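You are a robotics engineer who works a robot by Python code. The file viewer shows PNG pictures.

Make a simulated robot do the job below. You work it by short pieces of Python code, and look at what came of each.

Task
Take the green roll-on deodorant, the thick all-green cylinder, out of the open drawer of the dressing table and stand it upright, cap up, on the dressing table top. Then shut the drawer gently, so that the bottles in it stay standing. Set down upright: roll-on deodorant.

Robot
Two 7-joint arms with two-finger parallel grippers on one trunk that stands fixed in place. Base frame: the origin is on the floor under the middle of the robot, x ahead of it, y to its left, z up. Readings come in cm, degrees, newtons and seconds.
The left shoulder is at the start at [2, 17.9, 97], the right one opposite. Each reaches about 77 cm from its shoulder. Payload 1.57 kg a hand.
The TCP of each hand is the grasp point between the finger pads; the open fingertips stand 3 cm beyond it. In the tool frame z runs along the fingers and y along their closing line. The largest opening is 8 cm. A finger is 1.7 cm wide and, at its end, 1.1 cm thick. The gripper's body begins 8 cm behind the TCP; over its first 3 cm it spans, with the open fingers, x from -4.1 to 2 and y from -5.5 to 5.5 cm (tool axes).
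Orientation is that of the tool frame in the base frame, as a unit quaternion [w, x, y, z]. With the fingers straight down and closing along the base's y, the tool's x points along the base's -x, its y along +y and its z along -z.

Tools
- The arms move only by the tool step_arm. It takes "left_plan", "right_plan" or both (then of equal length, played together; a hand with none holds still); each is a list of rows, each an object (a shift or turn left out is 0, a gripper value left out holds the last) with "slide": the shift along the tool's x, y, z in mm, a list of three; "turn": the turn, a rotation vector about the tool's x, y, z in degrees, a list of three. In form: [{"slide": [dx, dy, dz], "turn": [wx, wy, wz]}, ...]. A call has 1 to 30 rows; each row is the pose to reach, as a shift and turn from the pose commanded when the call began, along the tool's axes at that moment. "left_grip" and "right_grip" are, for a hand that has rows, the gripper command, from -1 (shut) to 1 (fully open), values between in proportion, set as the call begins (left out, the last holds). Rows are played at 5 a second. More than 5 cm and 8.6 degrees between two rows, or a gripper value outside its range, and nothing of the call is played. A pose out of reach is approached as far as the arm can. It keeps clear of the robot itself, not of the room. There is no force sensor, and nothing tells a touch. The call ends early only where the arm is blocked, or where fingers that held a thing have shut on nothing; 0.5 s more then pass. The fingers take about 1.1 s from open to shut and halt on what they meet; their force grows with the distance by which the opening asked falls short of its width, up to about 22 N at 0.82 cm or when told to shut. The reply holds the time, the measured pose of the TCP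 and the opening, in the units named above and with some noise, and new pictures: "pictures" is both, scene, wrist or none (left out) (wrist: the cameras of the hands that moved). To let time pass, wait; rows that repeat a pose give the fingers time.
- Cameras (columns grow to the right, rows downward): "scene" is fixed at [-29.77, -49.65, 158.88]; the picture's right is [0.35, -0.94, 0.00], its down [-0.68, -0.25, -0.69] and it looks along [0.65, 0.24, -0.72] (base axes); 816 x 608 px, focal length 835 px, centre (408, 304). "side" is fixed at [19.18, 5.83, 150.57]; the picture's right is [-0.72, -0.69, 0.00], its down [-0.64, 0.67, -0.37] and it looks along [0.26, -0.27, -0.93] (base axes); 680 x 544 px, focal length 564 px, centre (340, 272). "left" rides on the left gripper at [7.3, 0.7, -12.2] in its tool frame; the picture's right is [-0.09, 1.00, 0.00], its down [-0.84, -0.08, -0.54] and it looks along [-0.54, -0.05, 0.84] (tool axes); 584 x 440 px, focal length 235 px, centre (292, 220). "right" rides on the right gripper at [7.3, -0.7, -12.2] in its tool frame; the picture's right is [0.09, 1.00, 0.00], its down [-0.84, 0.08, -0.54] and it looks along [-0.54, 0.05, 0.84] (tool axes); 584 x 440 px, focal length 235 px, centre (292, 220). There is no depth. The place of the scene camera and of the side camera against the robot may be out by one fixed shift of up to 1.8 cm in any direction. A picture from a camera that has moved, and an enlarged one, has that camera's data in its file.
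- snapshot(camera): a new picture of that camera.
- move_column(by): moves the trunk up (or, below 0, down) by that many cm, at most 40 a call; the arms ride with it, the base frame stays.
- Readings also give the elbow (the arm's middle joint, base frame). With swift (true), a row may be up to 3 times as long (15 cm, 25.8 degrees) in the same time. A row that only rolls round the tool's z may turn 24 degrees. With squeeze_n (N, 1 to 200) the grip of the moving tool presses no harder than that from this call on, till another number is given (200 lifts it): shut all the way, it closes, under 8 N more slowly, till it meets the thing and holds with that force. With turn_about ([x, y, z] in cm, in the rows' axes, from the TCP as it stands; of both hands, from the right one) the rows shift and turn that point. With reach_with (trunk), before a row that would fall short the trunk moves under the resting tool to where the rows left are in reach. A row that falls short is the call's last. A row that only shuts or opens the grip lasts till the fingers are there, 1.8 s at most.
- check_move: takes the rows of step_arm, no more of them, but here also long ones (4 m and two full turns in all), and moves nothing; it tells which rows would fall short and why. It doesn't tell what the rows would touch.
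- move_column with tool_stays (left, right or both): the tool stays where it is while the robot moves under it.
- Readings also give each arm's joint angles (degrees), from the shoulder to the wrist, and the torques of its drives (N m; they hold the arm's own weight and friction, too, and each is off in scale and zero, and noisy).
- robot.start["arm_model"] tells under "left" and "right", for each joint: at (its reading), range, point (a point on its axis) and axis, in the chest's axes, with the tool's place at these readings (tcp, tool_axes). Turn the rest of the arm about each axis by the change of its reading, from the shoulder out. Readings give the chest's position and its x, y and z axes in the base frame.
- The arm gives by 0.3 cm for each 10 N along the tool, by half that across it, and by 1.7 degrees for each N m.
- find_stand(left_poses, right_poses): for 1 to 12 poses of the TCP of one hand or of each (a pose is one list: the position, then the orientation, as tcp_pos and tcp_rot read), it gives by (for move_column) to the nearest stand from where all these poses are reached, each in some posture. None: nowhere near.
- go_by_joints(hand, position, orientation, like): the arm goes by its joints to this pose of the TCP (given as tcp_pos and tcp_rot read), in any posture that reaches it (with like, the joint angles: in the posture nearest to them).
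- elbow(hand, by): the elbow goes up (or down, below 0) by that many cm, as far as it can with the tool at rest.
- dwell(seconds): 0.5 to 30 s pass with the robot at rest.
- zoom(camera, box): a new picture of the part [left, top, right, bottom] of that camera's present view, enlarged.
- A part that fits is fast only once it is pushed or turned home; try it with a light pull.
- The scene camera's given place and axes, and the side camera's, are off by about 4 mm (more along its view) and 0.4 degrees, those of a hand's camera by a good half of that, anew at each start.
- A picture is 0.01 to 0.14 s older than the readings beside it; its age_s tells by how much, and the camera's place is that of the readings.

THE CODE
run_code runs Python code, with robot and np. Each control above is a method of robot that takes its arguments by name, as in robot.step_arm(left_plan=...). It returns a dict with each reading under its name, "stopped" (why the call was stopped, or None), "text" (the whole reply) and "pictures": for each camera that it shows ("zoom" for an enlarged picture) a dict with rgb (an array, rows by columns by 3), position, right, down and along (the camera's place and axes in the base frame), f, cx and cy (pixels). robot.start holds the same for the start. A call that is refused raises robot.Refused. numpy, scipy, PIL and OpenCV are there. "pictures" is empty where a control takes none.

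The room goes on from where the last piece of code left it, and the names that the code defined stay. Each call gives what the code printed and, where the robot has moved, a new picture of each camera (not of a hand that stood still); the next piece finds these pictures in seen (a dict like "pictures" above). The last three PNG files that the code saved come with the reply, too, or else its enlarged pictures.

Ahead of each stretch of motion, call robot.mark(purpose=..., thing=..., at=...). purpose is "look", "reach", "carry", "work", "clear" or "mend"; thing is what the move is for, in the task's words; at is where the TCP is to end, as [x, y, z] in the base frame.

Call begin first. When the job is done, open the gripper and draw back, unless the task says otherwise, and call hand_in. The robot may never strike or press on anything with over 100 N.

Request:
begin()

```text
The code runs in /workdir/runs/start0.
time: 0.0
left_tcp_pos: [33.92, 0.32, 92.83]
left_tcp_rot: [0.0, 0.0, 1.0, -0.001]
left_grip_width: 7.99
left_joint angles: [97.5, 17.5, -65.0, 100.5, 103.1, -115.2, 87.6]
left_joint torques: [10.42, -0.72, 4.61, -0.9, 0.05, 0.01, 0.01]
left_elbow: [30.11, 24.43, 101.78]
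right_tcp_pos: [35.51, -35.43, 94.26]
right_tcp_rot: [0.001, -0.001, 1.0, 0.0]
right_grip_width: 7.99
right_joint angles: [120.3, 69.9, -92.0, 95.2, 103.6, -115.2, 28.1]
right_joint torques: [8.73, -3.9, 7.3, 0.22, -0.06, -0.25, -0.04]
right_elbow: [13.28, -44.18, 103.41]
trunk travel left (down, up): [-2.3, 54.7]
chest position: [-0.12, 0.04, 96.98]
chest axes: [[1.0, 0.0002, 0.0], [-0.0002, 1.0, 0.0], [0.0, 0.0, 1.0]]
at 0 s; pictures: scene, right, left, side
```

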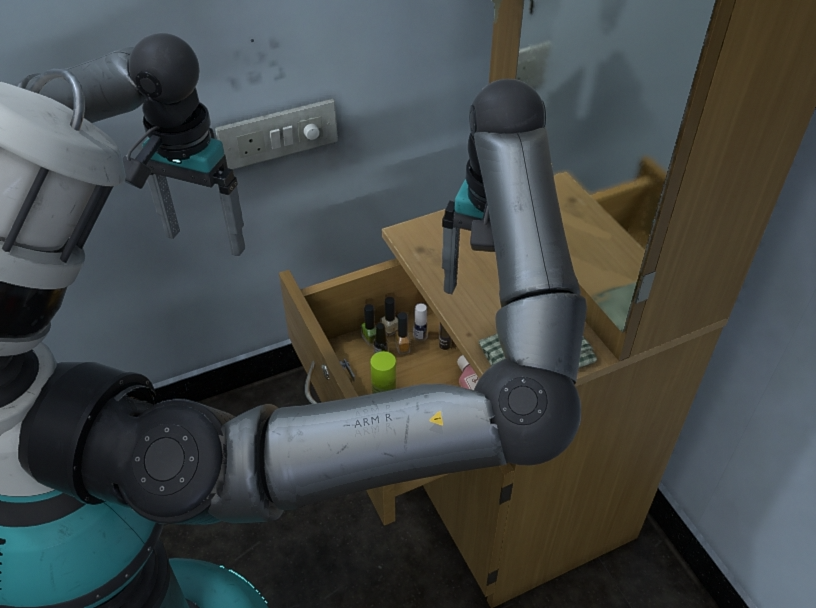

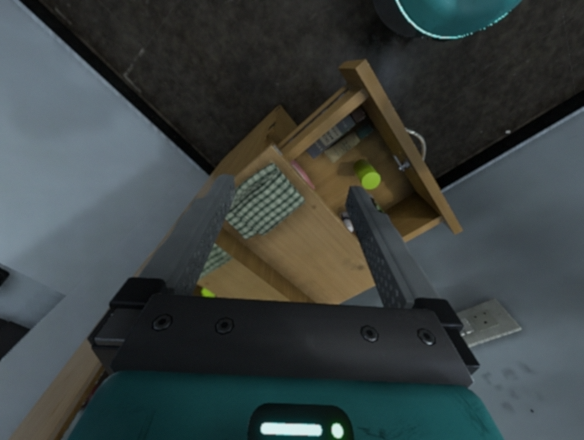

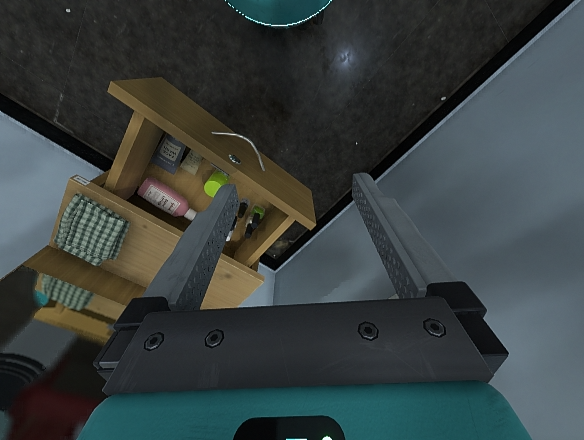

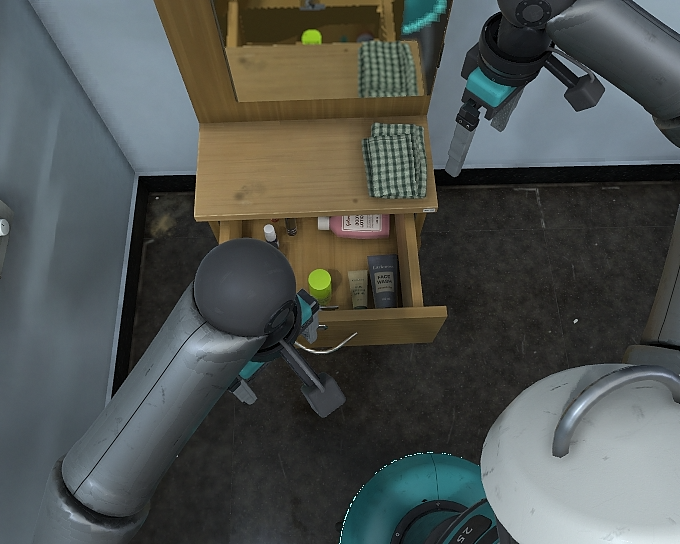

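```python
from PIL import Image
print(robot.start.keys())
print(robot.start['arm_model'])
for k,v in robot.start['pictures'].items():
    print(k,{a:b for a,b in v.items() if a!='rgb'})
z1=robot.zoom(camera='scene',box=[270,240,500,420])['pictures']['zoom']
z2=robot.zoom(camera='side',box=[220,190,460,370])['pictures']['zoom']
z3=robot.zoom(camera='left',box=[100,70,330,290])['pictures']['zoom']
for i,z in enumerate([z1,z2,z3]):
    print({a:b for a,b in z.items() if a!='rgb'}, z['rgb'].shape)
    Image.fromarray(z['rgb']).save(f'z{i}.png')
```

```text
dict_keys(['stopped', 'text', 'time', 'left_tcp_pos', 'left_tcp_rot', 'left_grip_width', 'left_joint angles', 'left_joint torques', 'left_elbow', 'right_tcp_pos', 'right_tcp_rot', 'right_grip_width', 'right_joint angles', 'right_joint torques', 'right_elbow', 'trunk travel left (down, up)', 'chest position', 'chest axes', 'pictures', 'arm_model'])
{'left': {'at': [97.5, 17.53, -64.96, 100.54, 103.1, -115.17, 87.57], 'range': [[-66.0, 170.0], [-23.0, 147.0], [-147.0, 147.0], [2.0, 144.0], [-164.0, 164.0], [-115.0, 115.0], [-172.0, 172.0]], 'point': [[2.0, 11.32, 0.0], [2.0, 17.92, 0.0], [10.26, 20.55, 1.09], [30.14, 24.25, 4.91], [33.22, 16.86, 9.15], [33.92, 0.32, 16.91], [33.92, 0.33, 11.41]], 'axis': [[0.0, -1.0, 0.0], [-0.1305, 0.0, 0.9914], [-0.9454, -0.3011, -0.1245], [0.2446, -0.4036, -0.8816], [-0.0387, 0.9045, -0.4248], [-0.9991, -0.0429, -0.0004], [-0.0004, -0.0005, 1.0]], 'slides': [False, False, False, False, False, False, False], 'tcp': [33.93, 0.34, -4.09], 'tool_axes': [[-1.0, -0.0005, -0.0004], [-0.0005, 1.0, 0.0005], [0.0004, 0.0005, -1.0]]}, 'right': {'at': [120.26, 69.89, -92.02, 95.21, 103.58, -115.17, 28.14], 'range': [[-66.0, 170.0], [-23.0, 147.0], [-147.0, 147.0], [2.0, 144.0], [-164.0, 164.0], [-115.0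, 115.0], [-172.0, 172.0]], 'point': [[2.0, -11.32, 0.0], [2.0, -17.92, 0.0], [4.59, -26.13, 1.51], [12.99, -44.29, 6.3], [20.91, -43.17, 10.56], [35.49, -35.36, 18.33], [35.49, -35.36, 12.83]], 'axis': [[0.0, -1.0, 0.0], [0.504, 0.0, -0.8637], [0.297, -0.939, 0.1733], [-0.4751, 0.0121, 0.8798], [0.7979, 0.4276, 0.425], [0.4722, -0.8815, 0.0003], [-0.0001, -0.0004, -1.0]], 'slides': [False, False, False, False, False, False, False], 'tcp': [35.49, -35.37, -2.67], 'tool_axes': [[-1.0, -0.0007, 0.0001], [-0.0007, 1.0, -0.0004], [-0.0001, -0.0004, -1.0]]}}
scene {'position': array([-29.77, -49.65, 158.88]), 'right': array([ 0.3481, -0.9375,  0.    ]), 'down': array([-0.6784, -0.2519, -0.6902]), 'along': array([ 0.6471,  0.2402, -0.7236]), 'f': 835.2, 'cx': 408.0, 'cy': 304.0, 'age_s': 0.085}
right {'position': array([ 28.22, -36.11, 106.41]), 'right': array([-9.380e-02,  9.956e-01, -3.000e-04]), 'down': array([0.8365, 0.079 , 0.5423]), 'along': array([ 0.54  ,  0.0507, -0.8402]), 'f': 235.2, 'cx': 292.0, 'cy': 220.0, 'age_s': 0.099}
left {'position': array([ 26.57,   1.1 , 105.  ]), 'right': array([9.200e-02, 9.957e-01, 4.000e-04]), 'down': array([ 0.8362, -0.0775,  0.5428]), 'along': array([ 0.5406, -0.0496, -0.8399]), 'f': 235.2, 'cx': 292.0, 'cy': 220.0, 'age_s': 0.111}
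side {'position': array([ 19.18,   5.83, 150.57]), 'right': array([-0.7245, -0.6893,  0.    ]), 'down': array([-0.6392,  0.6719, -0.3741]), 'along': array([ 0.2578, -0.271 , -0.9274]), 'f': 563.9, 'cx': 340.0, 'cy': 272.0, 'age_s': 0.08}
{'position': array([-29.77, -49.65, 158.88]), 'right': array([ 0.3481, -0.9375,  0.    ]), 'down': array([-0.6784, -0.2519, -0.6902]), 'along': array([ 0.6471,  0.2402, -0.7236]), 'f': 2821.2, 'cx': 485.7, 'cy': 216.2, 'age_s': 0.085} (608, 816, 3)
{'position': array([ 19.18,   5.83, 150.57]), 'right': array([-0.7245, -0.6893,  0.    ]), 'down': array([-0.6392,  0.6719, -0.3741]), 'along': array([ 0.2578, -0.271 , -0.9274]), 'f': 1597.6, 'cx': 340.0, 'cy': 249.3, 'age_s': 0.08} (544, 680, 3)
{'position': array([ 26.57,   1.1 , 105.  ]), 'right': array([9.200e-02, 9.957e-01, 4.000e-04]), 'down': array([ 0.8362, -0.0775,  0.5428]), 'along': array([ 0.5406, -0.0496, -0.8399]), 'f': 470.4, 'cx': 446.0, 'cy': 300.0, 'age_s': 0.111} (440, 584, 3)
at 0 s; pictures: z0.png, z1.png, z2.png
```

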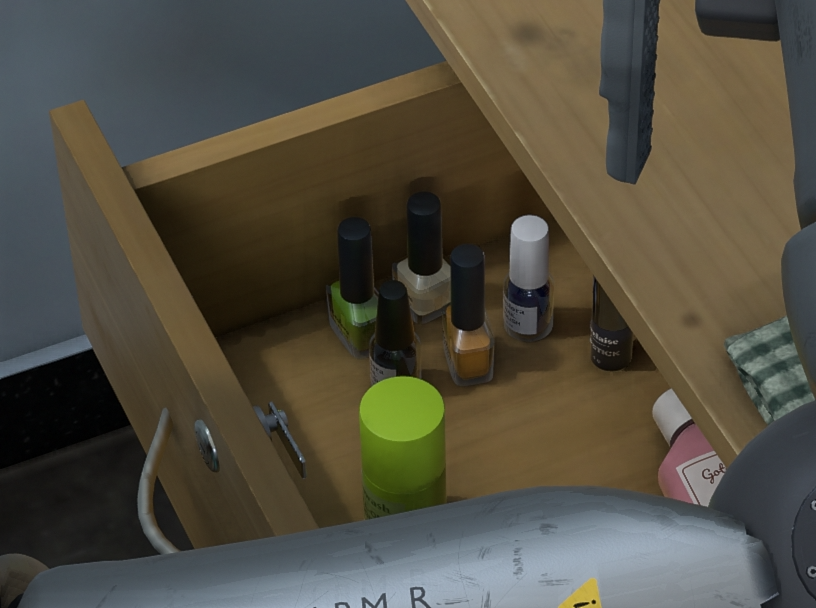

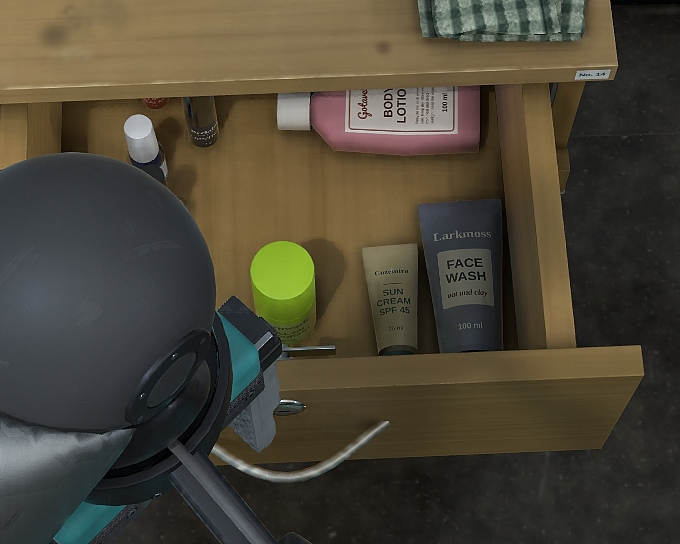

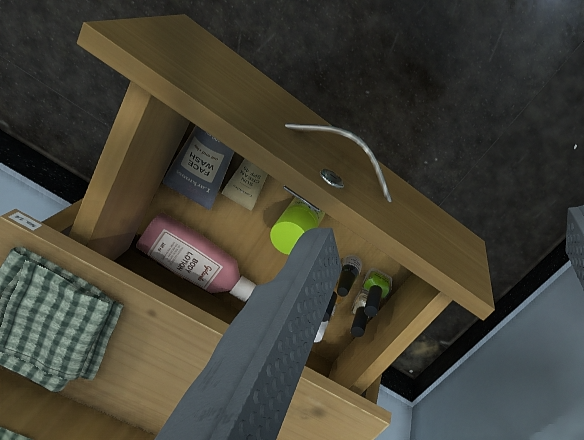

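```python
from scipy.spatial.transform import Rotation as Rot
def ray(p,u,v):
    d=p['along']+p['right']*(u-p['cx'])/p['f']+p['down']*(v-p['cy'])/p['f']
    return np.array(p['position'],float),d/np.linalg.norm(d)
def tri(*obs):
    A=np.zeros((3,3));b=np.zeros(3);rs=[]
    for p,u,v in obs:
        o,d=ray(p,u,v);M=np.eye(3)-np.outer(d,d);A+=M;b+=M@o;rs.append((o,M))
    x=np.linalg.solve(A,b)
    return x.round(2),[round(float(np.linalg.norm(M@(x-o))),2) for o,M in rs]
def onz(p,u,v,z):
    o,d=ray(p,u,v);return (o+d*(z-o[2])/d[2]).round(2)
def proj(p,x):
    r=np.array(x)-p['position'];w=r@p['along']
    return np.array([p['cx']+p['f']*(r@p['right'])/w,p['cy']+p['f']*(r@p['down'])/w]).round(1)
P=robot.start['pictures']
z4=robot.zoom(camera='right',box=[260,50,480,260])['pictures']['zoom']
z5=robot.zoom(camera='side',box=[170,80,470,320])['pictures']['zoom']
z6=robot.zoom(camera='scene',box=[260,150,680,460])['pictures']['zoom']
for i,z in enumerate([z4,z5,z6]):
    Image.fromarray(z['rgb']).save(f'z{i}.png')
```

```text
at 0 s; pictures: z0.png, z1.png, z2.png
```

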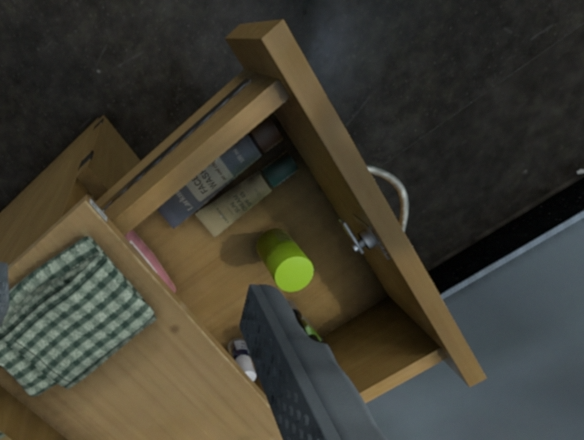

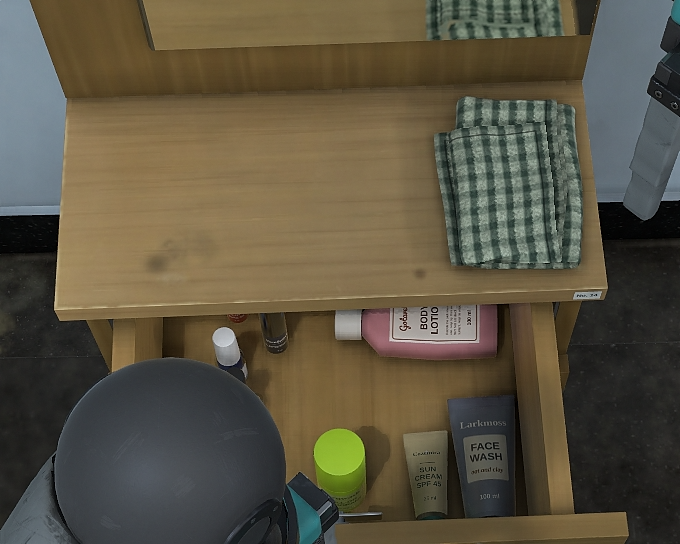

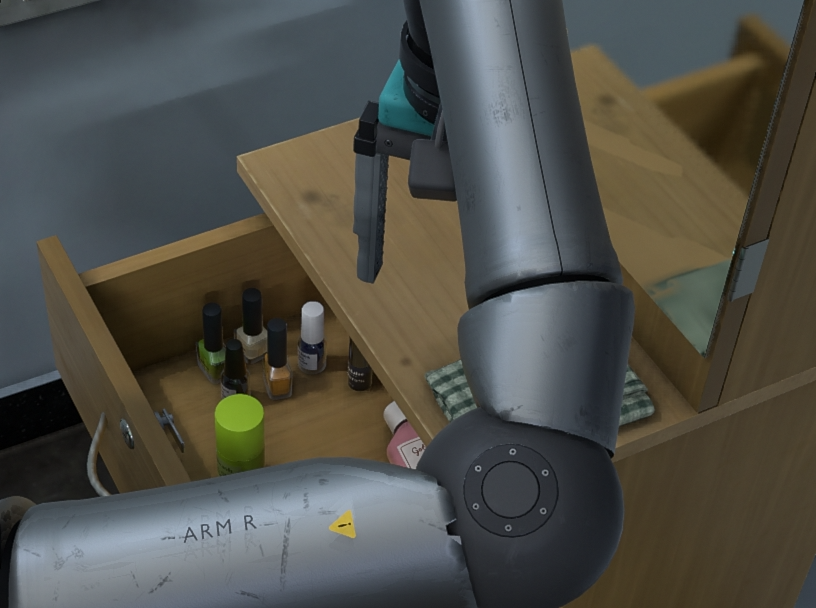

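```python
cap=[(z1,402,408),(z2,282.5,266),(z3,287,238),(z4,294,274)]
print('cap',tri(*cap)); print('cap hands',tri(*cap[2:])); print('cap fixed',tri(*cap[:2]))
# table knot
kn=[(z1,691,319),(z2,383,48),(z3,148,317),(z4,175,329)]
print('knot',tri(*kn),tri(*kn[:2]),tri(*kn[2:]))
# table front left top corner
c=[(z6,238,157),(z5,56,308),(z3,390,424)]
print('tFL',tri(*c),tri(*c[:2]))
c=[(z5,606,289),(z3,1,216),(z4,86,198)]
print('tFR',tri(*c),tri(*c[1:]))
# drawer front top right, outer
c=[(z2,644,375),(z3,83,23),(z4,263,38)]
print('dR outer',tri(*c),tri(*c[1:]))
c=[(z2,640,346),(z3,79,43),(z4,228,38)]
print('dR inner',tri(*c),tri(*c[1:]))
c=[(z1,51,110),(z3,494,308),(z4,486,378)]
print('dL outer',tri(*c),tri(*c[1:]))
c=[(z1,84,100),(z3,482,320),(z4,470,386)]
print('dL inner',tri(*c),tri(*c[1:]))
c=[(z2,601,449),(z3,184,15),(z4,283,20)]
print('dR outer bottom',tri(*c),tri(*c[1:]))
c=[(z1,206,446),(z2,288,408),(z3,332,179)]
print('lock',tri(*c))
c=[(z1,166,411),(z3,389,200)]
print('handle L',tri(*c))
c=[(z2,387,424),(z3,287,126)]
print('handle R',tri(*c))
c=[(z1,529,228),(z2,138,127)]
print('white cap',tri(*c))
```

```text
cap (array([ 46.36, -17.48,  59.81]), [0.19, 0.16, 0.05, 0.32])
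cap hands (array([ 46.52, -17.54,  59.84]), [0.15, 0.15])
cap fixed (array([ 46.14, -17.43,  59.89]), [0.03, 0.03])
knot (array([ 49.59, -29.76,  67.54]), [0.26, 0.39, 0.36, 0.28]) (array([ 49.45, -29.68,  67.19]), [0.08, 0.08]) (array([ 49.79, -29.89,  67.77]), [0.03, 0.03])
tFL (array([66.92, -9.18, 67.21]), [0.13, 0.14, 0.24]) (array([66.88, -9.23, 67.07]), [0.04, 0.04])
tFR (array([ 38.85, -38.4 ,  67.06]), [0.26, 0.06, 0.22]) (array([ 38.97, -38.47,  67.09]), [0.09, 0.09])
dR outer (array([ 26.19, -26.29,  63.37]), [0.71, 0.52, 1.1]) (array([ 26.53, -26.38,  63.71]), [0.77, 0.77])
dR inner (array([ 27.17, -28.41,  61.54]), [0.53, 0.41, 0.36]) (array([ 27.27, -28.62,  61.9 ]), [0.24, 0.24])
dL outer (array([54.13,  3.64, 64.51]), [0.14, 0.08, 0.18]) (array([54.15,  3.58, 64.6 ]), [0.11, 0.11])
dL inner (array([55.22,  2.33, 64.71]), [0.23, 0.12, 0.11]) (array([55.26,  2.25, 64.83]), [0.01, 0.01])
dR outer bottom (array([ 25.5 , -23.13,  54.88]), [0.66, 0.45, 0.23]) (array([ 25.74, -22.9 ,  54.65]), [0.09, 0.09])
lock (array([ 39.49, -10.81,  62.05]), [0.05, 0.31, 0.36])
handle L (array([43.93, -6.48, 57.63]), [0.08, 0.08])
handle R (array([ 35.18, -14.74,  58.96]), [0.24, 0.24])
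white cap (array([ 60.24, -18.44,  58.1 ]), [0.09, 0.09])
at 0 s; pictures: none, as the robot has not moved
```

```python
z7=robot.zoom(camera='side',box=[270,250,383,340])['pictures']['zoom']
z8=robot.zoom(camera='right',box=[330,135,427,208])['pictures']['zoom']
z9=robot.zoom(camera='left',box=[180,120,290,205])['pictures']['zoom']
for i,z in enumerate([z7,z8,z9]):
    Image.fromarray(z['rgb']).save(f'z{i}.png')
```

```text
at 0 s; pictures: z0.png, z1.png, z2.png
```

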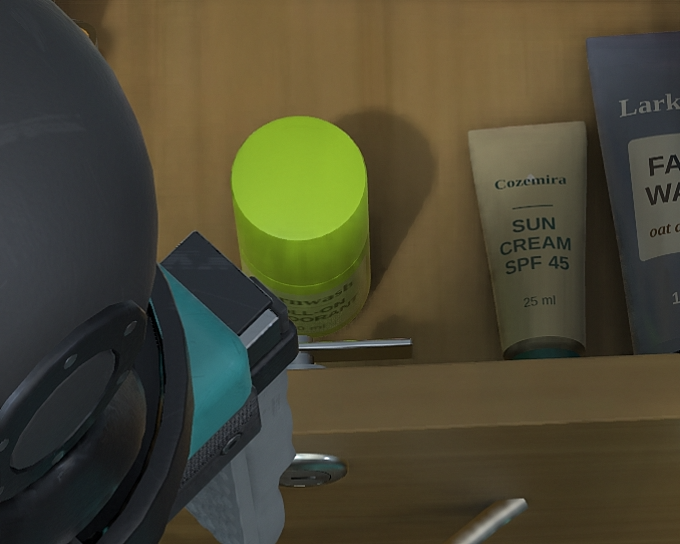

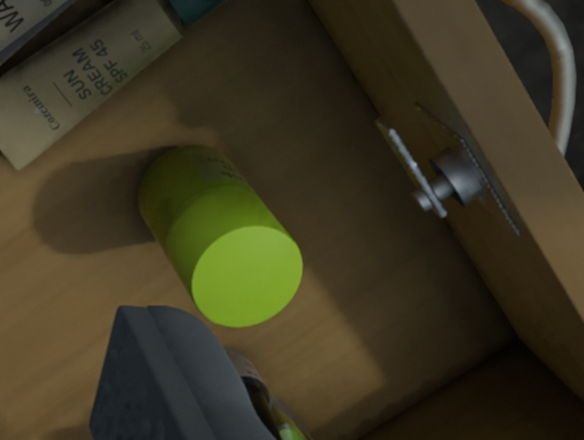

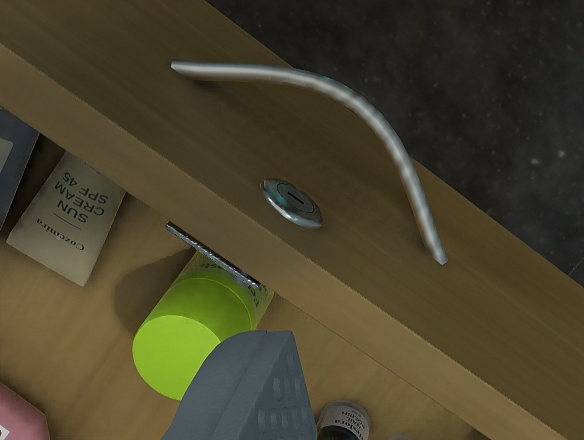

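```python
import cv2
L=np.array([0.693,0.721,0]);L/=np.linalg.norm(L);B=np.array([-L[1],L[0],0]);O=np.array([52.9,-23.8,0]);Z=np.array([0,0,1.])
def ab(x): 
    x=np.array(x)-O;return np.array([x@L,x@B,x[2]]).round(2)
def W(a,b,z): return O+a*L+b*B+z*Z
obs=[(z1,402,408),(z7,299.5,178),(z8,247,276),(z9,177,357)]
c,e=tri(*obs);print(c,e,ab(c))
ims=[]
for p,u,v in obs:
    cc=onz(p,u,v,c[2]);print(cc)
    im=p['rgb'].copy()
    for h,col in[(0,(255,0,0)),(4,(0,0,255)),(8,(255,255,0)),(9,(255,0,255))]:
        for t in np.linspace(0,2*np.pi,50):
            q=proj(p,cc+np.array([2*np.cos(t),2*np.sin(t),-h]));cv2.circle(im,(int(round(q[0])),int(round(q[1]))),1,col,-1)
    ims.append(im)
for i in range(3): Image.fromarray(ims[i]).save(f'z{i}.png')
print('cam end',ab(tri((z7,411,341),(z8,378,121),(z9,166,227),(z1,304,462))[0]))
print('handleR',tri((z7,521,503),(z9,173,66)),ab(tri((z7,521,503),(z9,173,66))[0]))
print('handleL',ab(tri((z1,166,411),(z9,442,262))[0]))
for n,(u,v) in dict(black=(392,290),green=(354,228),orange=(467,255),cream=(423,203),white=(529,228)).items():
    print(n,ab(onz(z1,u,v,58.3)))
for n,(u,v) in dict(BL=(67,99),BR=(583,81),FL=(56,308),FR=(606,289),clothFL=(452,265),clothBL=(435,134)).items():
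    print(n,ab(onz(z5,u,v,67.2)))
for n,(u,v) in dict(outR=(644,375),inR=(640,346),outM=(290,389),inM=(290,360)).items():
    print(n,ab(onz(z2,u,v,64.6)))
for n,(u,v) in dict(outR=(83,23),inR=(79,43),outL=(494,308),inL=(482,320)).items():
    print(n,ab(onz(z3,u,v,64.6)))
for n,(u,v) in dict(outR=(283,20),inR=(263,38),outL=(486,378),inL=(470,386)).items():
    print(n,ab(onz(z4,u,v,64.6)))
```

```text
[ 46.34 -17.42  59.74] [0.11, 0.33, 0.37, 0.09] [5.000e-02 9.150e+00 5.974e+01]
[ 46.23 -17.37  59.74]
[ 46.01 -17.31  59.74]
[ 46.73 -17.45  59.74]
[ 46.39 -17.51  59.74]
cam end [-2.86 15.01 62.04]
handleR (array([ 35.13, -14.73,  59.21]), [0.2, 0.2]) [-5.77 19.1  59.21]
handleL [ 6.45 18.39 57.45]
black [ 8.01  6.16 58.3 ]
green [12.57  6.14 58.3 ]
orange [ 8.53  1.92 58.3 ]
cream [12.64  2.38 58.3 ]
white [ 8.84 -1.59 58.3 ]
BL [ 20.24 -18.36  67.2 ]
BR [-20.5  -18.27  67.2 ]
FL [20.15  0.13 67.2 ]
FR [-20.28   0.37  67.2 ]
clothFL [-9.07 -2.15 67.2 ]
clothBL [ -8.49 -13.79  67.2 ]
outR [-20.29  18.59  64.6 ]
inR [-20.27  16.86  64.6 ]
outM [-0.38 18.52 64.6 ]
inM [-0.43 16.81 64.6 ]
outR [-20.24  18.17  64.6 ]
inR [-20.09  16.61  64.6 ]
outL [20.5  18.17 64.6 ]
inL [20.53 16.23 64.6 ]
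outR [-19.73  18.16  64.6 ]
inR [-19.73  16.52  64.6 ]
outL [20.75 18.01 64.6 ]
inL [20.69 16.38 64.6 ]
at 0 s; pictures: z0.png, z1.png, z2.png
```

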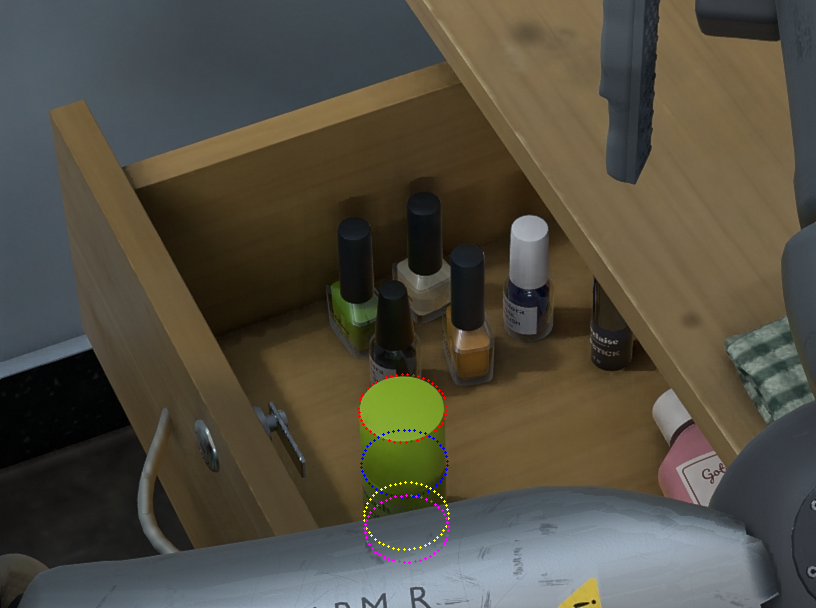

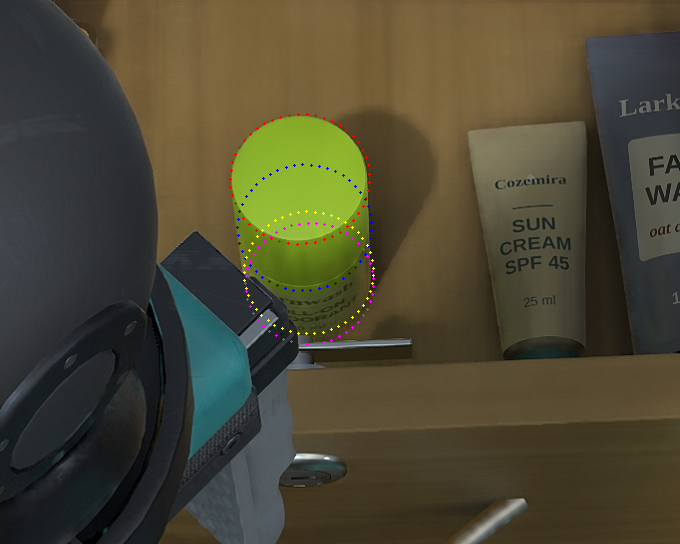

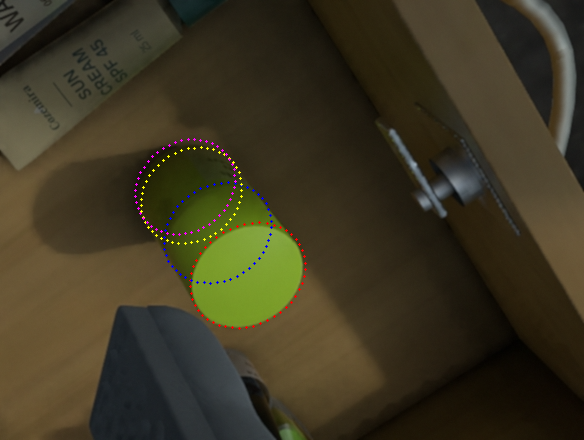

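```python
np.set_printoptions(suppress=True)
from scipy.spatial.transform import Slerp
def Rq(q): return Rot.from_quat([q[1],q[2],q[3],q[0]])
def qR(R): 
    q=R.as_quat();return [float(q[3]),float(q[0]),float(q[1]),float(q[2])]
def Rtilt(t):
    t=np.radians(t);z=-np.cos(t)*Z-np.sin(t)*B;x=np.cos(t)*B-np.sin(t)*Z;y=np.cross(z,x)
    return Rot.from_matrix(np.c_[x,y,z])
cmd={'right':(np.array([35.49,-35.39,94.3]),Rq([0,0,1,0])),'left':(np.array([33.92,0.33,92.87]),Rq([0,0,1,0]))}
def rows(h,poses):
    p0,R0=cmd[h]
    return [{'slide':[float(v) for v in R0.inv().apply(p-p0)*10],'turn':[float(v) for v in (R0.inv()*R).as_rotvec(degrees=True)]} for p,R in poses]
def ease(n,r=0.3):
    t=(np.arange(2000)+.5)/2000;v=np.minimum(1,np.minimum(t,1-t)/r);s=np.r_[0,np.cumsum(v)];s/=s[-1]
    return np.interp(np.arange(1,n+1)/n,np.linspace(0,1,2001),s)
def bez(ctrl,R0,R1,n,r=0.3):
    from math import comb
    ctrl=np.array(ctrl);k=len(ctrl)-1;t=np.linspace(0,1,400)
    pts=sum(comb(k,i)*((1-t)**(k-i)*t**i)[:,None]*ctrl[i] for i in range(k+1))
    s=np.r_[0,np.cumsum(np.linalg.norm(np.diff(pts,axis=0),axis=1))];s/=s[-1]
    sl=Slerp([0,1],Rot.concatenate([R0,R1]))
    return [(np.array([np.interp(u,s,pts[:,j]) for j in range(3)]),sl(min(u,1))) for u in ease(n,r)]
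def go(h,poses,grip=None,**kw):
    a={h+'_plan':rows(h,poses)}
    if grip is not None:a[h+'_grip']=grip
    r=robot.step_arm(**a,**kw);cmd[h]=poses[-1]
    print('stopped',r['stopped'],'t',r['time'],'tcp',r[h+'_tcp_pos'],ab(r[h+'_tcp_pos']),'cmd',cmd[h][0].round(2),'rot err',(cmd[h][1].inv()*Rq(r[h+'_tcp_rot'])).as_rotvec(degrees=True).round(2),'w',r[h+'_grip_width'])
    print(r[h+'_joint angles'],r[h+'_joint torques'],r[h+'_elbow'],r['chest position'])
    return r
Rg=Rtilt(12);zg=Rg.apply([0,0,1])
G=W(0.05,9.15,57.5);PG=G-zg*12
PL=W(-0.5,-7,73.7)
path=bez([cmd['right'][0],PG-zg*14+L*-4,PG-zg*6,PG],cmd['right'][1],Rg,13)
print([ab(p) for p,_ in path])
print(robot.check_move(right_plan=rows('right',path+[(G,Rg),(G+Z*20,Rg),(PL+Z*3,Rg),(PL,Rg),(PL-zg*9,Rg)]))['text'])
```

```text
[array([-20.06,   4.74,  94.05]), array([-18.97,   5.39,  93.29]), array([-17.16,   6.45,  91.98]), array([-14.65,   7.84,  90.08]), array([-11.89,   9.28,  87.82]), array([-9.17, 10.53, 85.4 ]), array([-6.57, 11.56, 82.77]), array([-4.14, 12.28, 79.88]), array([-2.04, 12.59, 76.67]), array([-0.66, 12.41, 73.53]), array([-0.09, 12.04, 71.16]), array([ 0.04, 11.75, 69.72]), array([ 0.05, 11.64, 69.24])]
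every row is in reach
at 0 s; pictures: scene, side
```

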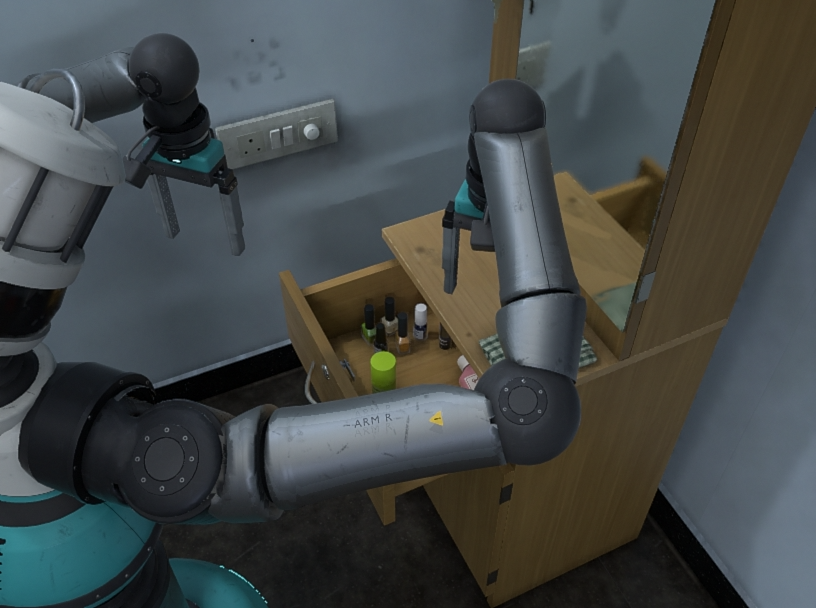

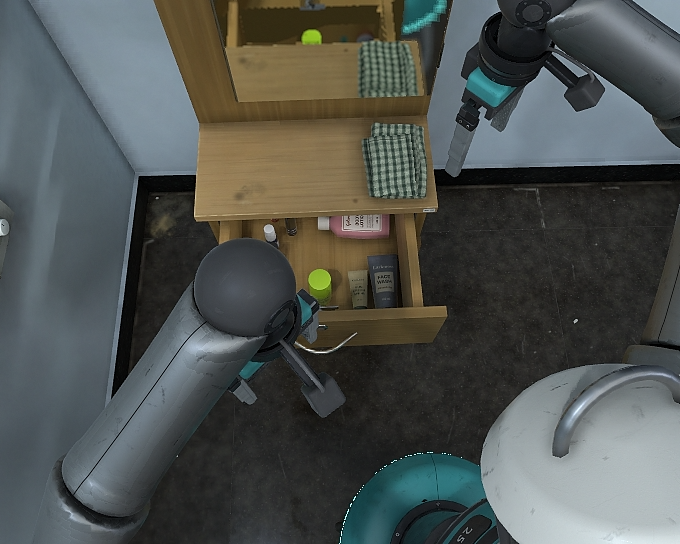

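```python
PG=G-zg*10
path=bez([cmd['right'][0],W(-4,10.5,83),PG-zg*6,PG],cmd['right'][1],Rg,14)
robot.mark(purpose='reach',thing='green roll-on deodorant',at=[float(v) for v in G.round(1)])
r=go('right',path,grip=0.75)
```

```text
stopped None t 3.2 tcp [44.73, -16.01, 67.16] [-0.05 11.29 67.16] cmd [ 44.84 -15.98  67.28] rot err [-0.05  0.25 -0.17] w 7.01
[89.7, 38.3, -107.2, 98.0, 75.5, -75.9, 106.9] [12.73, 0.54, 7.78, 1.42, -0.25, -0.14, -0.09] [26.47, -34.03, 95.9] [0.01, 0.01, 96.83]
at 3 s; pictures: scene, right, side
```

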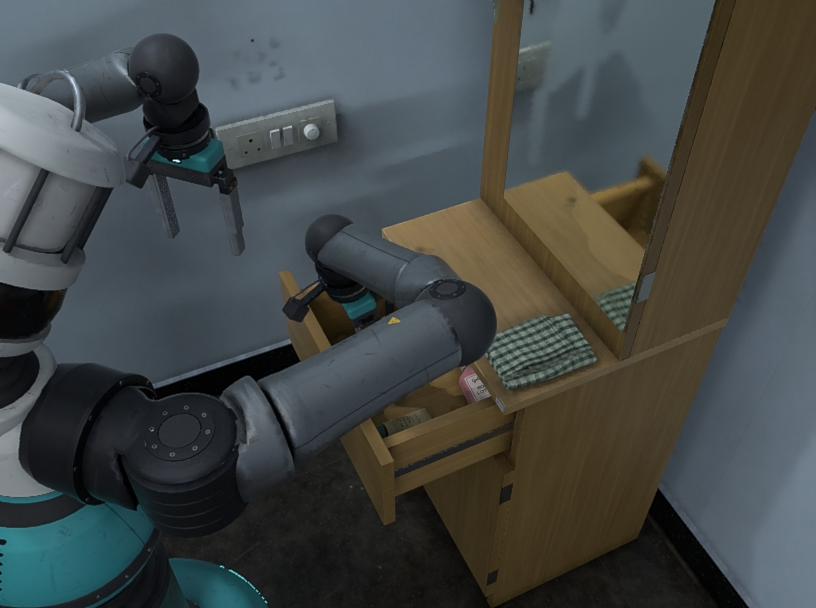

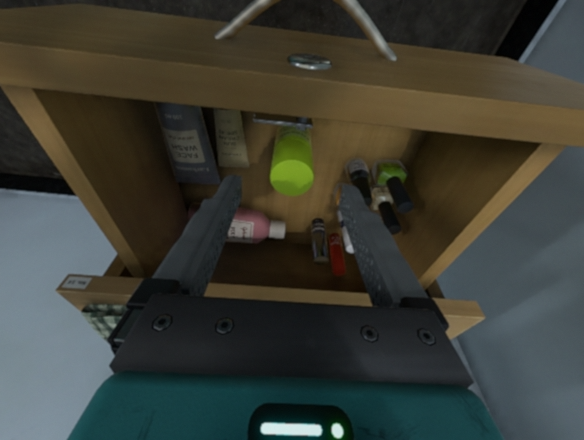

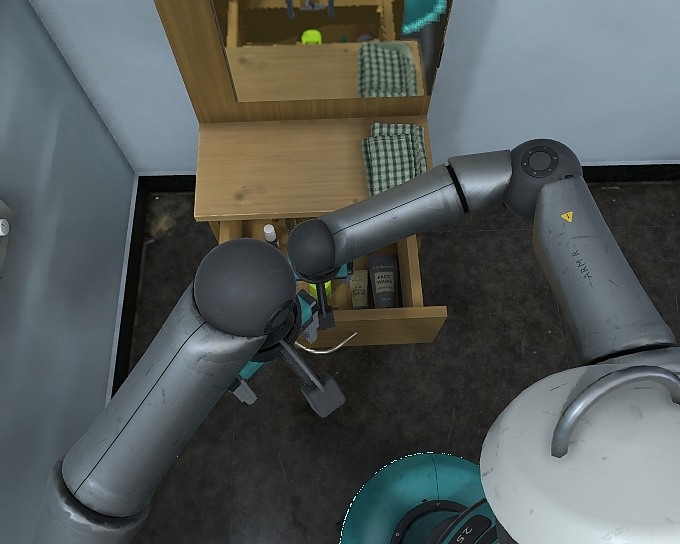

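```python
S1=dict(seen)
y1=robot.zoom(camera='right',box=[215,105,375,225])['pictures']['zoom']
y2=robot.zoom(camera='left',box=[100,70,330,290])['pictures']['zoom']
y3=robot.zoom(camera='right',box=[140,90,440,316])['pictures']['zoom']
im=y1['rgb'].copy()
for h,col in[(0,(255,0,0)),(3.7,(0,0,255)),(8.8,(255,0,255))]:
    for t in np.linspace(0,2*np.pi,50):
        q=proj(y1,c+np.array([1.95*np.cos(t),1.95*np.sin(t),-h]));cv2.circle(im,(int(round(q[0])),int(round(q[1]))),1,col,-1)
tp=np.array(r['right_tcp_pos']);Rm=Rq(r['right_tcp_rot'])
for sy in(-1,1):
    for sx in(-1,1):
        q=proj(y1,tp+Rm.apply([.85*sx,3.5*sy,3]));cv2.circle(im,(int(round(q[0])),int(round(q[1]))),2,(0,255,255),-1)
Image.fromarray(im).save('z0.png');Image.fromarray(y2['rgb']).save('z1.png');Image.fromarray(y3['rgb']).save('z2.png')
```

```text
at 3 s; pictures: z0.png, z1.png, z2.png
```

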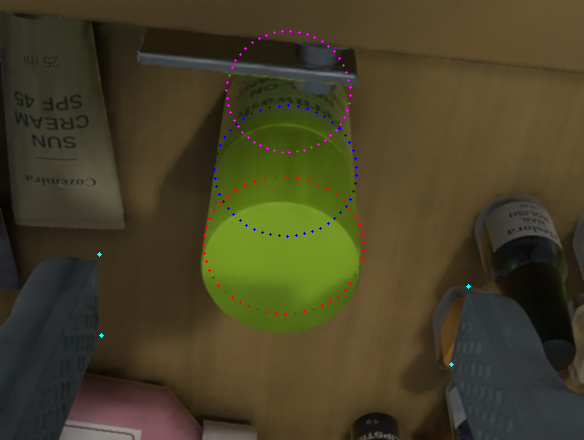

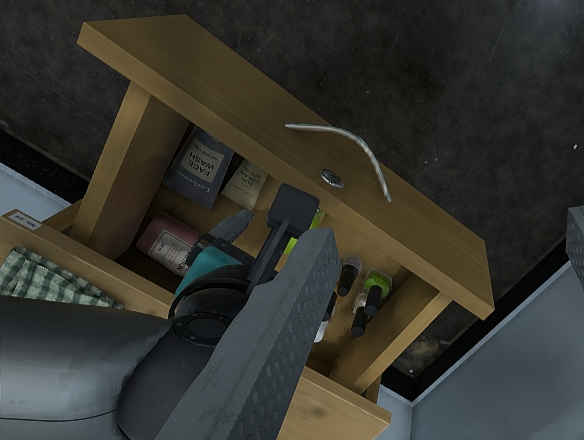

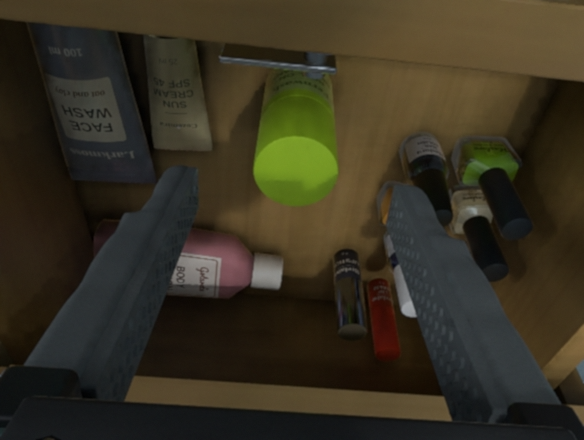

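```python
n=(y1,280.5,267)
for o in obs: 
    x,e=tri(o,n);print(ab(x),e)
x,e=tri(*obs,n,n,n);print(ab(x),e)
for z in(59.7,60,60.3):print(ab(onz(*n,z)))
R1=S1['right']
for nm,o in dict(hR=[(R1,218,38),(z9,173,66)],hL=[(R1,394,59),(z9,442,262)],lock=[(R1,310,61),(z9,294,199)],tFR=[(R1,57,290),(z4,86,198)],tFL=[(R1,485,317),(z3,390,424)],tFL2=[(R1,485,317),(z6,238,157),(z5,56,308)],cam=[(y1,139,58),(z8,378,121),(z9,166,227)],suncorner=[(y1,124,227),(z8,17,168),(z9,85,287),(z7,468,129)],sun2=[(y1,124,227),(z8,17,168)]).items():
    x,e=tri(*o);print(nm,ab(x),e)
```

```text
[-0.07  9.15 60.1 ] [0.24, 0.24]
[-0.12 10.58 62.59] [0.03, 0.03]
[ 0.05  8.87 60.13] [0.03, 0.03]
[-0.07 11.43 63.77] [0.08, 0.08]
[-0.    9.11 60.08] [0.29, 0.46, 0.27, 0.13, 0.2, 0.2, 0.2]
[ 0.04  8.61 59.7 ]
[ 0.03  8.81 60.  ]
[ 0.02  9.02 60.3 ]
hR [-6.06 17.86 56.53] [0.15, 0.15]
hL [ 6.68 17.86 56.58] [0.1, 0.1]
lock [ 0.36 17.58 59.49] [0.02, 0.02]
tFR [-20.13  -0.2   67.37] [0.11, 0.11]
tFL [20.44 -0.38 67.24] [0.21, 0.21]
tFL2 [19.93  0.12 67.47] [0.21, 0.09, 0.22]
cam [-2.91 14.67 62.11] [0.24, 0.06, 0.21]
suncorner [-5.15  4.4  51.4 ] [0.32, 0.21, 0.2, 0.39]
sun2 [-5.18  4.22 51.7 ] [0.01, 0.01]
at 3 s; pictures: none, as the robot has not moved
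```

```python
G=W(0.08,8.9,57.7)
robot.mark(purpose='reach',thing='green roll-on deodorant',at=[float(v) for v in G.round(1)])
r=go('right',bez([cmd['right'][0],G],Rg,Rg,7,0.4))
if r['stopped'] is None:
    r=go('right',[(G,Rg)],grip=-1,squeeze_n=16)
rG=r
```

```text
stopped None t 5.1 tcp [46.46, -17.54, 57.68] [ 0.05  8.98 57.68] cmd [ 46.54 -17.57  57.7 ] rot err [-0.14  0.4  -0.42] w 7.01
[78.8, 33.8, -110.5, 83.7, 69.8, -64.6, 102.6] [13.08, 1.07, 6.89, 1.63, -0.26, -0.18, 0.04] [27.26, -31.92, 90.96] [-0.04, 0.04, 96.91]
stopped None t 6.4 tcp [46.43, -17.56, 57.81] [ 0.02  8.99 57.81] cmd [ 46.54 -17.57  57.7 ] rot err [0.04 0.11 0.03] w 3.83
[78.7, 33.9, -110.4, 83.6, 69.8, -64.7, 102.8] [13.55, 0.7, 6.84, 1.55, -0.19, -0.16, -0.04] [26.92, -31.89, 90.9] [-0.04, 0.04, 96.91]
at 6 s; pictures: scene, right, side
```

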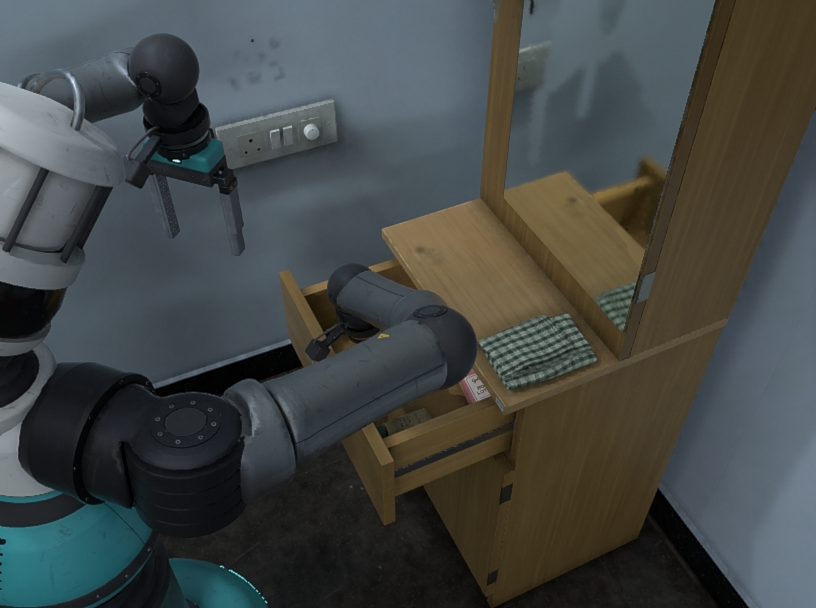

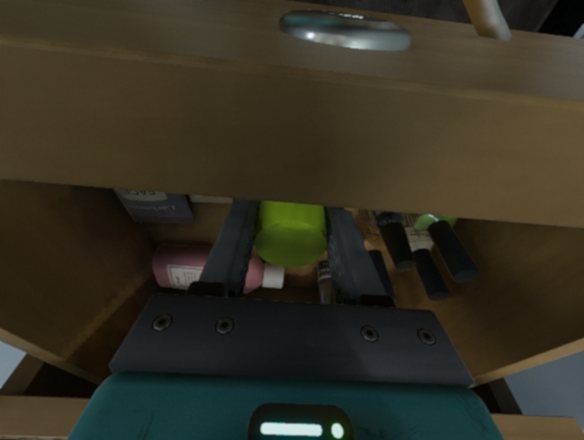

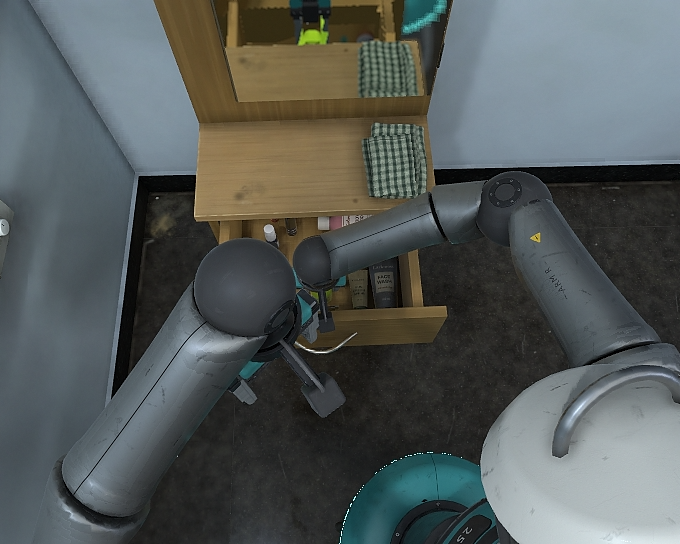

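```python
S2=dict(seen)
H=W(0,-7.5,75.3)
path=bez([G,W(0.08,8.9,70),W(0,9.5,81),W(0,3,80),W(0,-7.5,80),H],Rg,Rg,17,0.25)
print([ab(p) for p,_ in path])
ck=robot.check_move(right_plan=rows('right',path))['text'];print(ck)
if 'every row is in reach' in ck:
    robot.mark(purpose='carry',thing='green roll-on deodorant',at=[float(v) for v in W(0,-7.5,73.7).round(1)])
    r=go('right',path)
```

```text
[array([ 0.08,  8.9 , 58.02]), array([ 0.08,  8.9 , 59.  ]), array([ 0.08,  8.91, 60.62]), array([ 0.07,  8.9 , 62.89]), array([ 0.07,  8.83, 65.63]), array([ 0.06,  8.65, 68.38]), array([ 0.05,  8.26, 71.11]), array([ 0.04,  7.51, 73.77]), array([ 0.03,  6.17, 76.16]), array([ 0.01,  4.09, 77.95]), array([ 0.01,  1.5 , 78.86]), array([ 0.  , -1.25, 79.02]), array([ 0.  , -3.94, 78.57]), array([ 0.  , -6.02, 77.67]), array([ 0.  , -7.16, 76.54]), array([ 0.  , -7.48, 75.62]), array([ 0. , -7.5, 75.3])]
every row is in reach
stopped None t 10.3 tcp [58.26, -28.93, 75.29] [ 0.02 -7.42 75.29] cmd [ 58.31 -29.    75.3 ] rot err [ 0.29 -0.13 -0.21] w 3.86
[92.3, 30.4, -99.2, 46.2, 86.4, -79.6, 60.5] [16.03, -0.25, 5.65, 0.24, -0.22, -0.04, -0.09] [28.53, -30.26, 97.68] [0.01, 0.01, 96.99]
at 10 s; pictures: scene, right, side
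```

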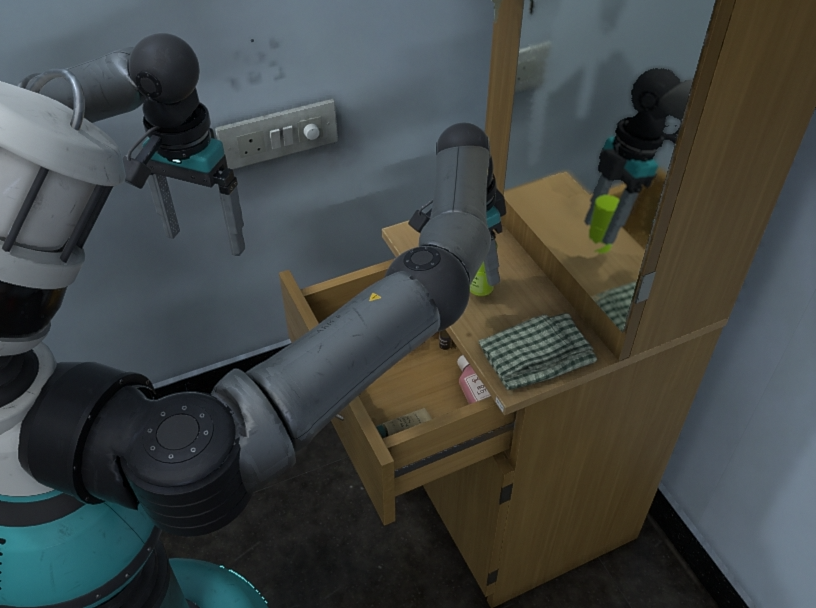

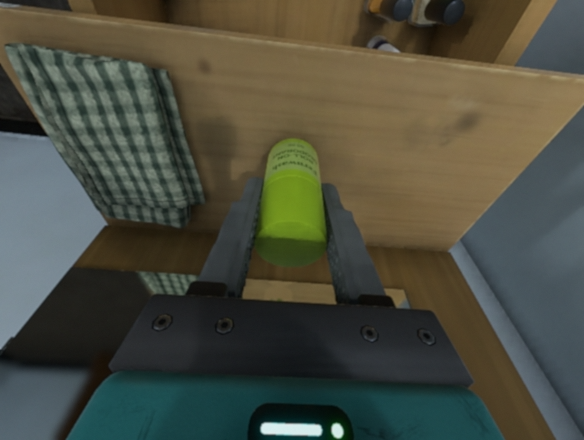

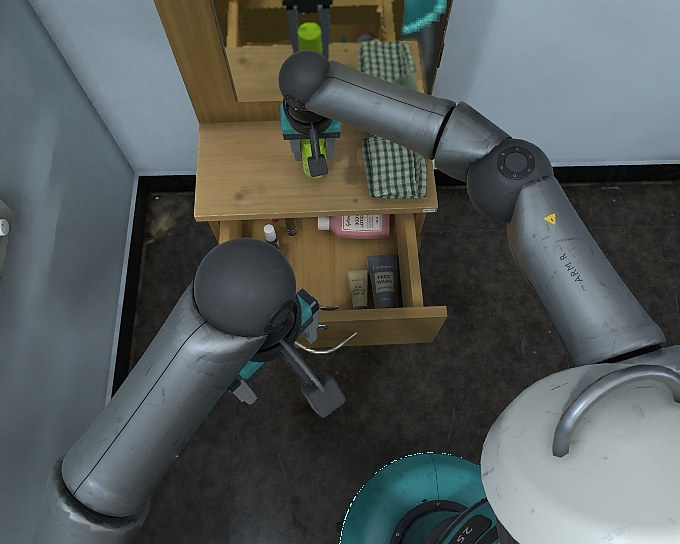

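```python
S3=dict(seen)
w1=robot.zoom(camera='right',box=[185,120,405,285])['pictures']['zoom']
w2=robot.zoom(camera='scene',box=[430,180,650,345])['pictures']['zoom']
w3=robot.zoom(camera='left',box=[100,170,300,320])['pictures']['zoom']
tp=np.array(r['right_tcp_pos'])
for i,p in enumerate([w1,w2,w3]):
    im=p['rgb'].copy()
    for h,col in[(-2.35,(255,0,0)),(1.35,(0,0,255)),(6.35,(255,0,255))]:
        for t in np.linspace(0,2*np.pi,40):
            q=proj(p,H+np.array([1.95*np.cos(t),1.95*np.sin(t),-h]));cv2.circle(im,(int(round(q[0])),int(round(q[1]))),1,col,-1)
    Image.fromarray(im).save(f'z{i}.png')
R3=S3['right']
print('knot',tri((R3,205,67),(z4,175,329)),tri((R3,205,67),*kn))
print('stain',tri((R3,468,120),(z5,157,263),(z1,526,33)))
```

```text
knot (array([ 49.93, -29.85,  67.47]), [0.02, 0.02]) (array([ 49.73, -29.81,  67.39]), [0.22, 0.29, 0.45, 0.36, 0.21])
stain (array([ 64.35, -16.88,  67.21]), [0.25, 0.16, 0.11])
at 10 s; pictures: z0.png, z1.png, z2.png
```

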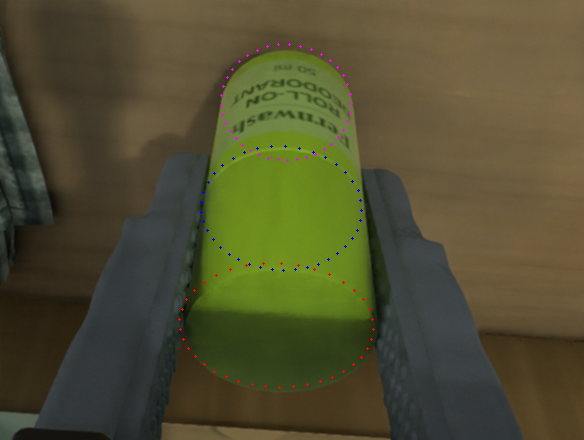

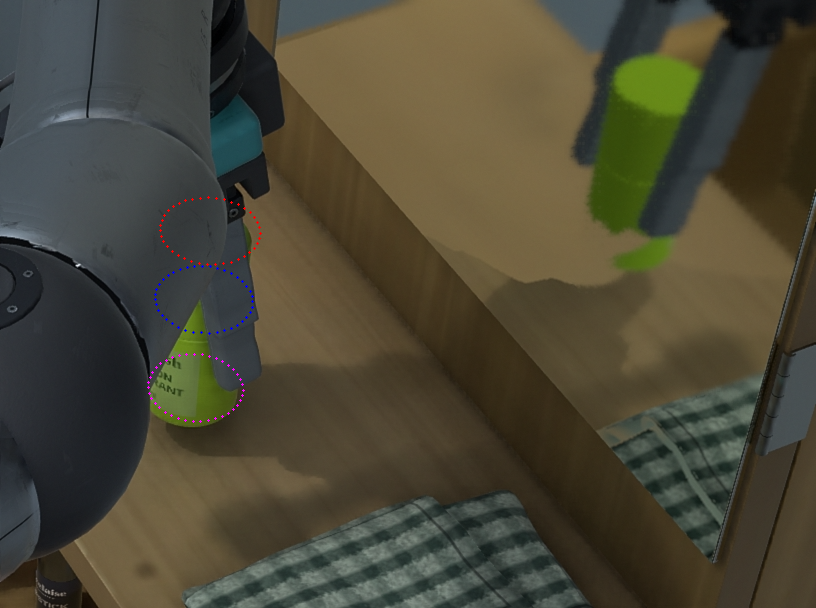

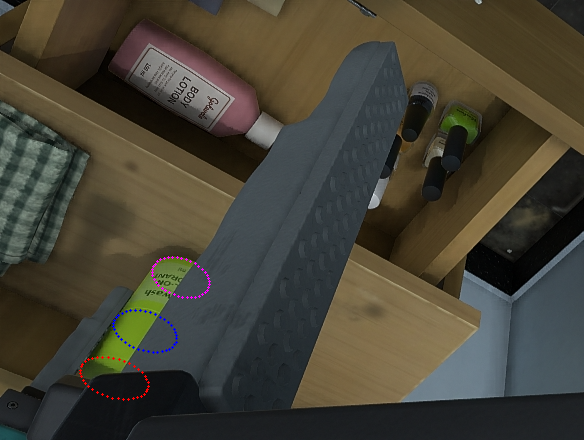

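```python
PL=W(0,-7.5,73.55)
r=go('right',bez([H,PL],Rg,Rg,5,0.4))
w1=robot.zoom(camera='right',box=[185,120,405,285])['pictures']['zoom']
w2b=robot.zoom(camera='scene',box=[430,180,650,345])['pictures']['zoom']
w3=robot.zoom(camera='left',box=[100,170,300,320])['pictures']['zoom']
for i,p in enumerate([w1,w2b,w3]): Image.fromarray(p['rgb']).save(f'z{i}.png')
```

```text
stopped None t 11.5 tcp [58.4, -28.95, 73.82] [ 0.1  -7.53 73.82] cmd [ 58.31 -29.    73.55] rot err [ 0.16 -0.19 -0.09] w 3.9
[90.5, 30.1, -99.0, 45.5, 85.8, -78.1, 60.5] [13.75, -0.21, 5.19, 0.58, -0.04, 0.03, -0.05] [28.67, -30.21, 97.0] [-0.03, 0.02, 96.99]
at 12 s; pictures: scene, right, side, z0.png, z1.png, z2.png
```

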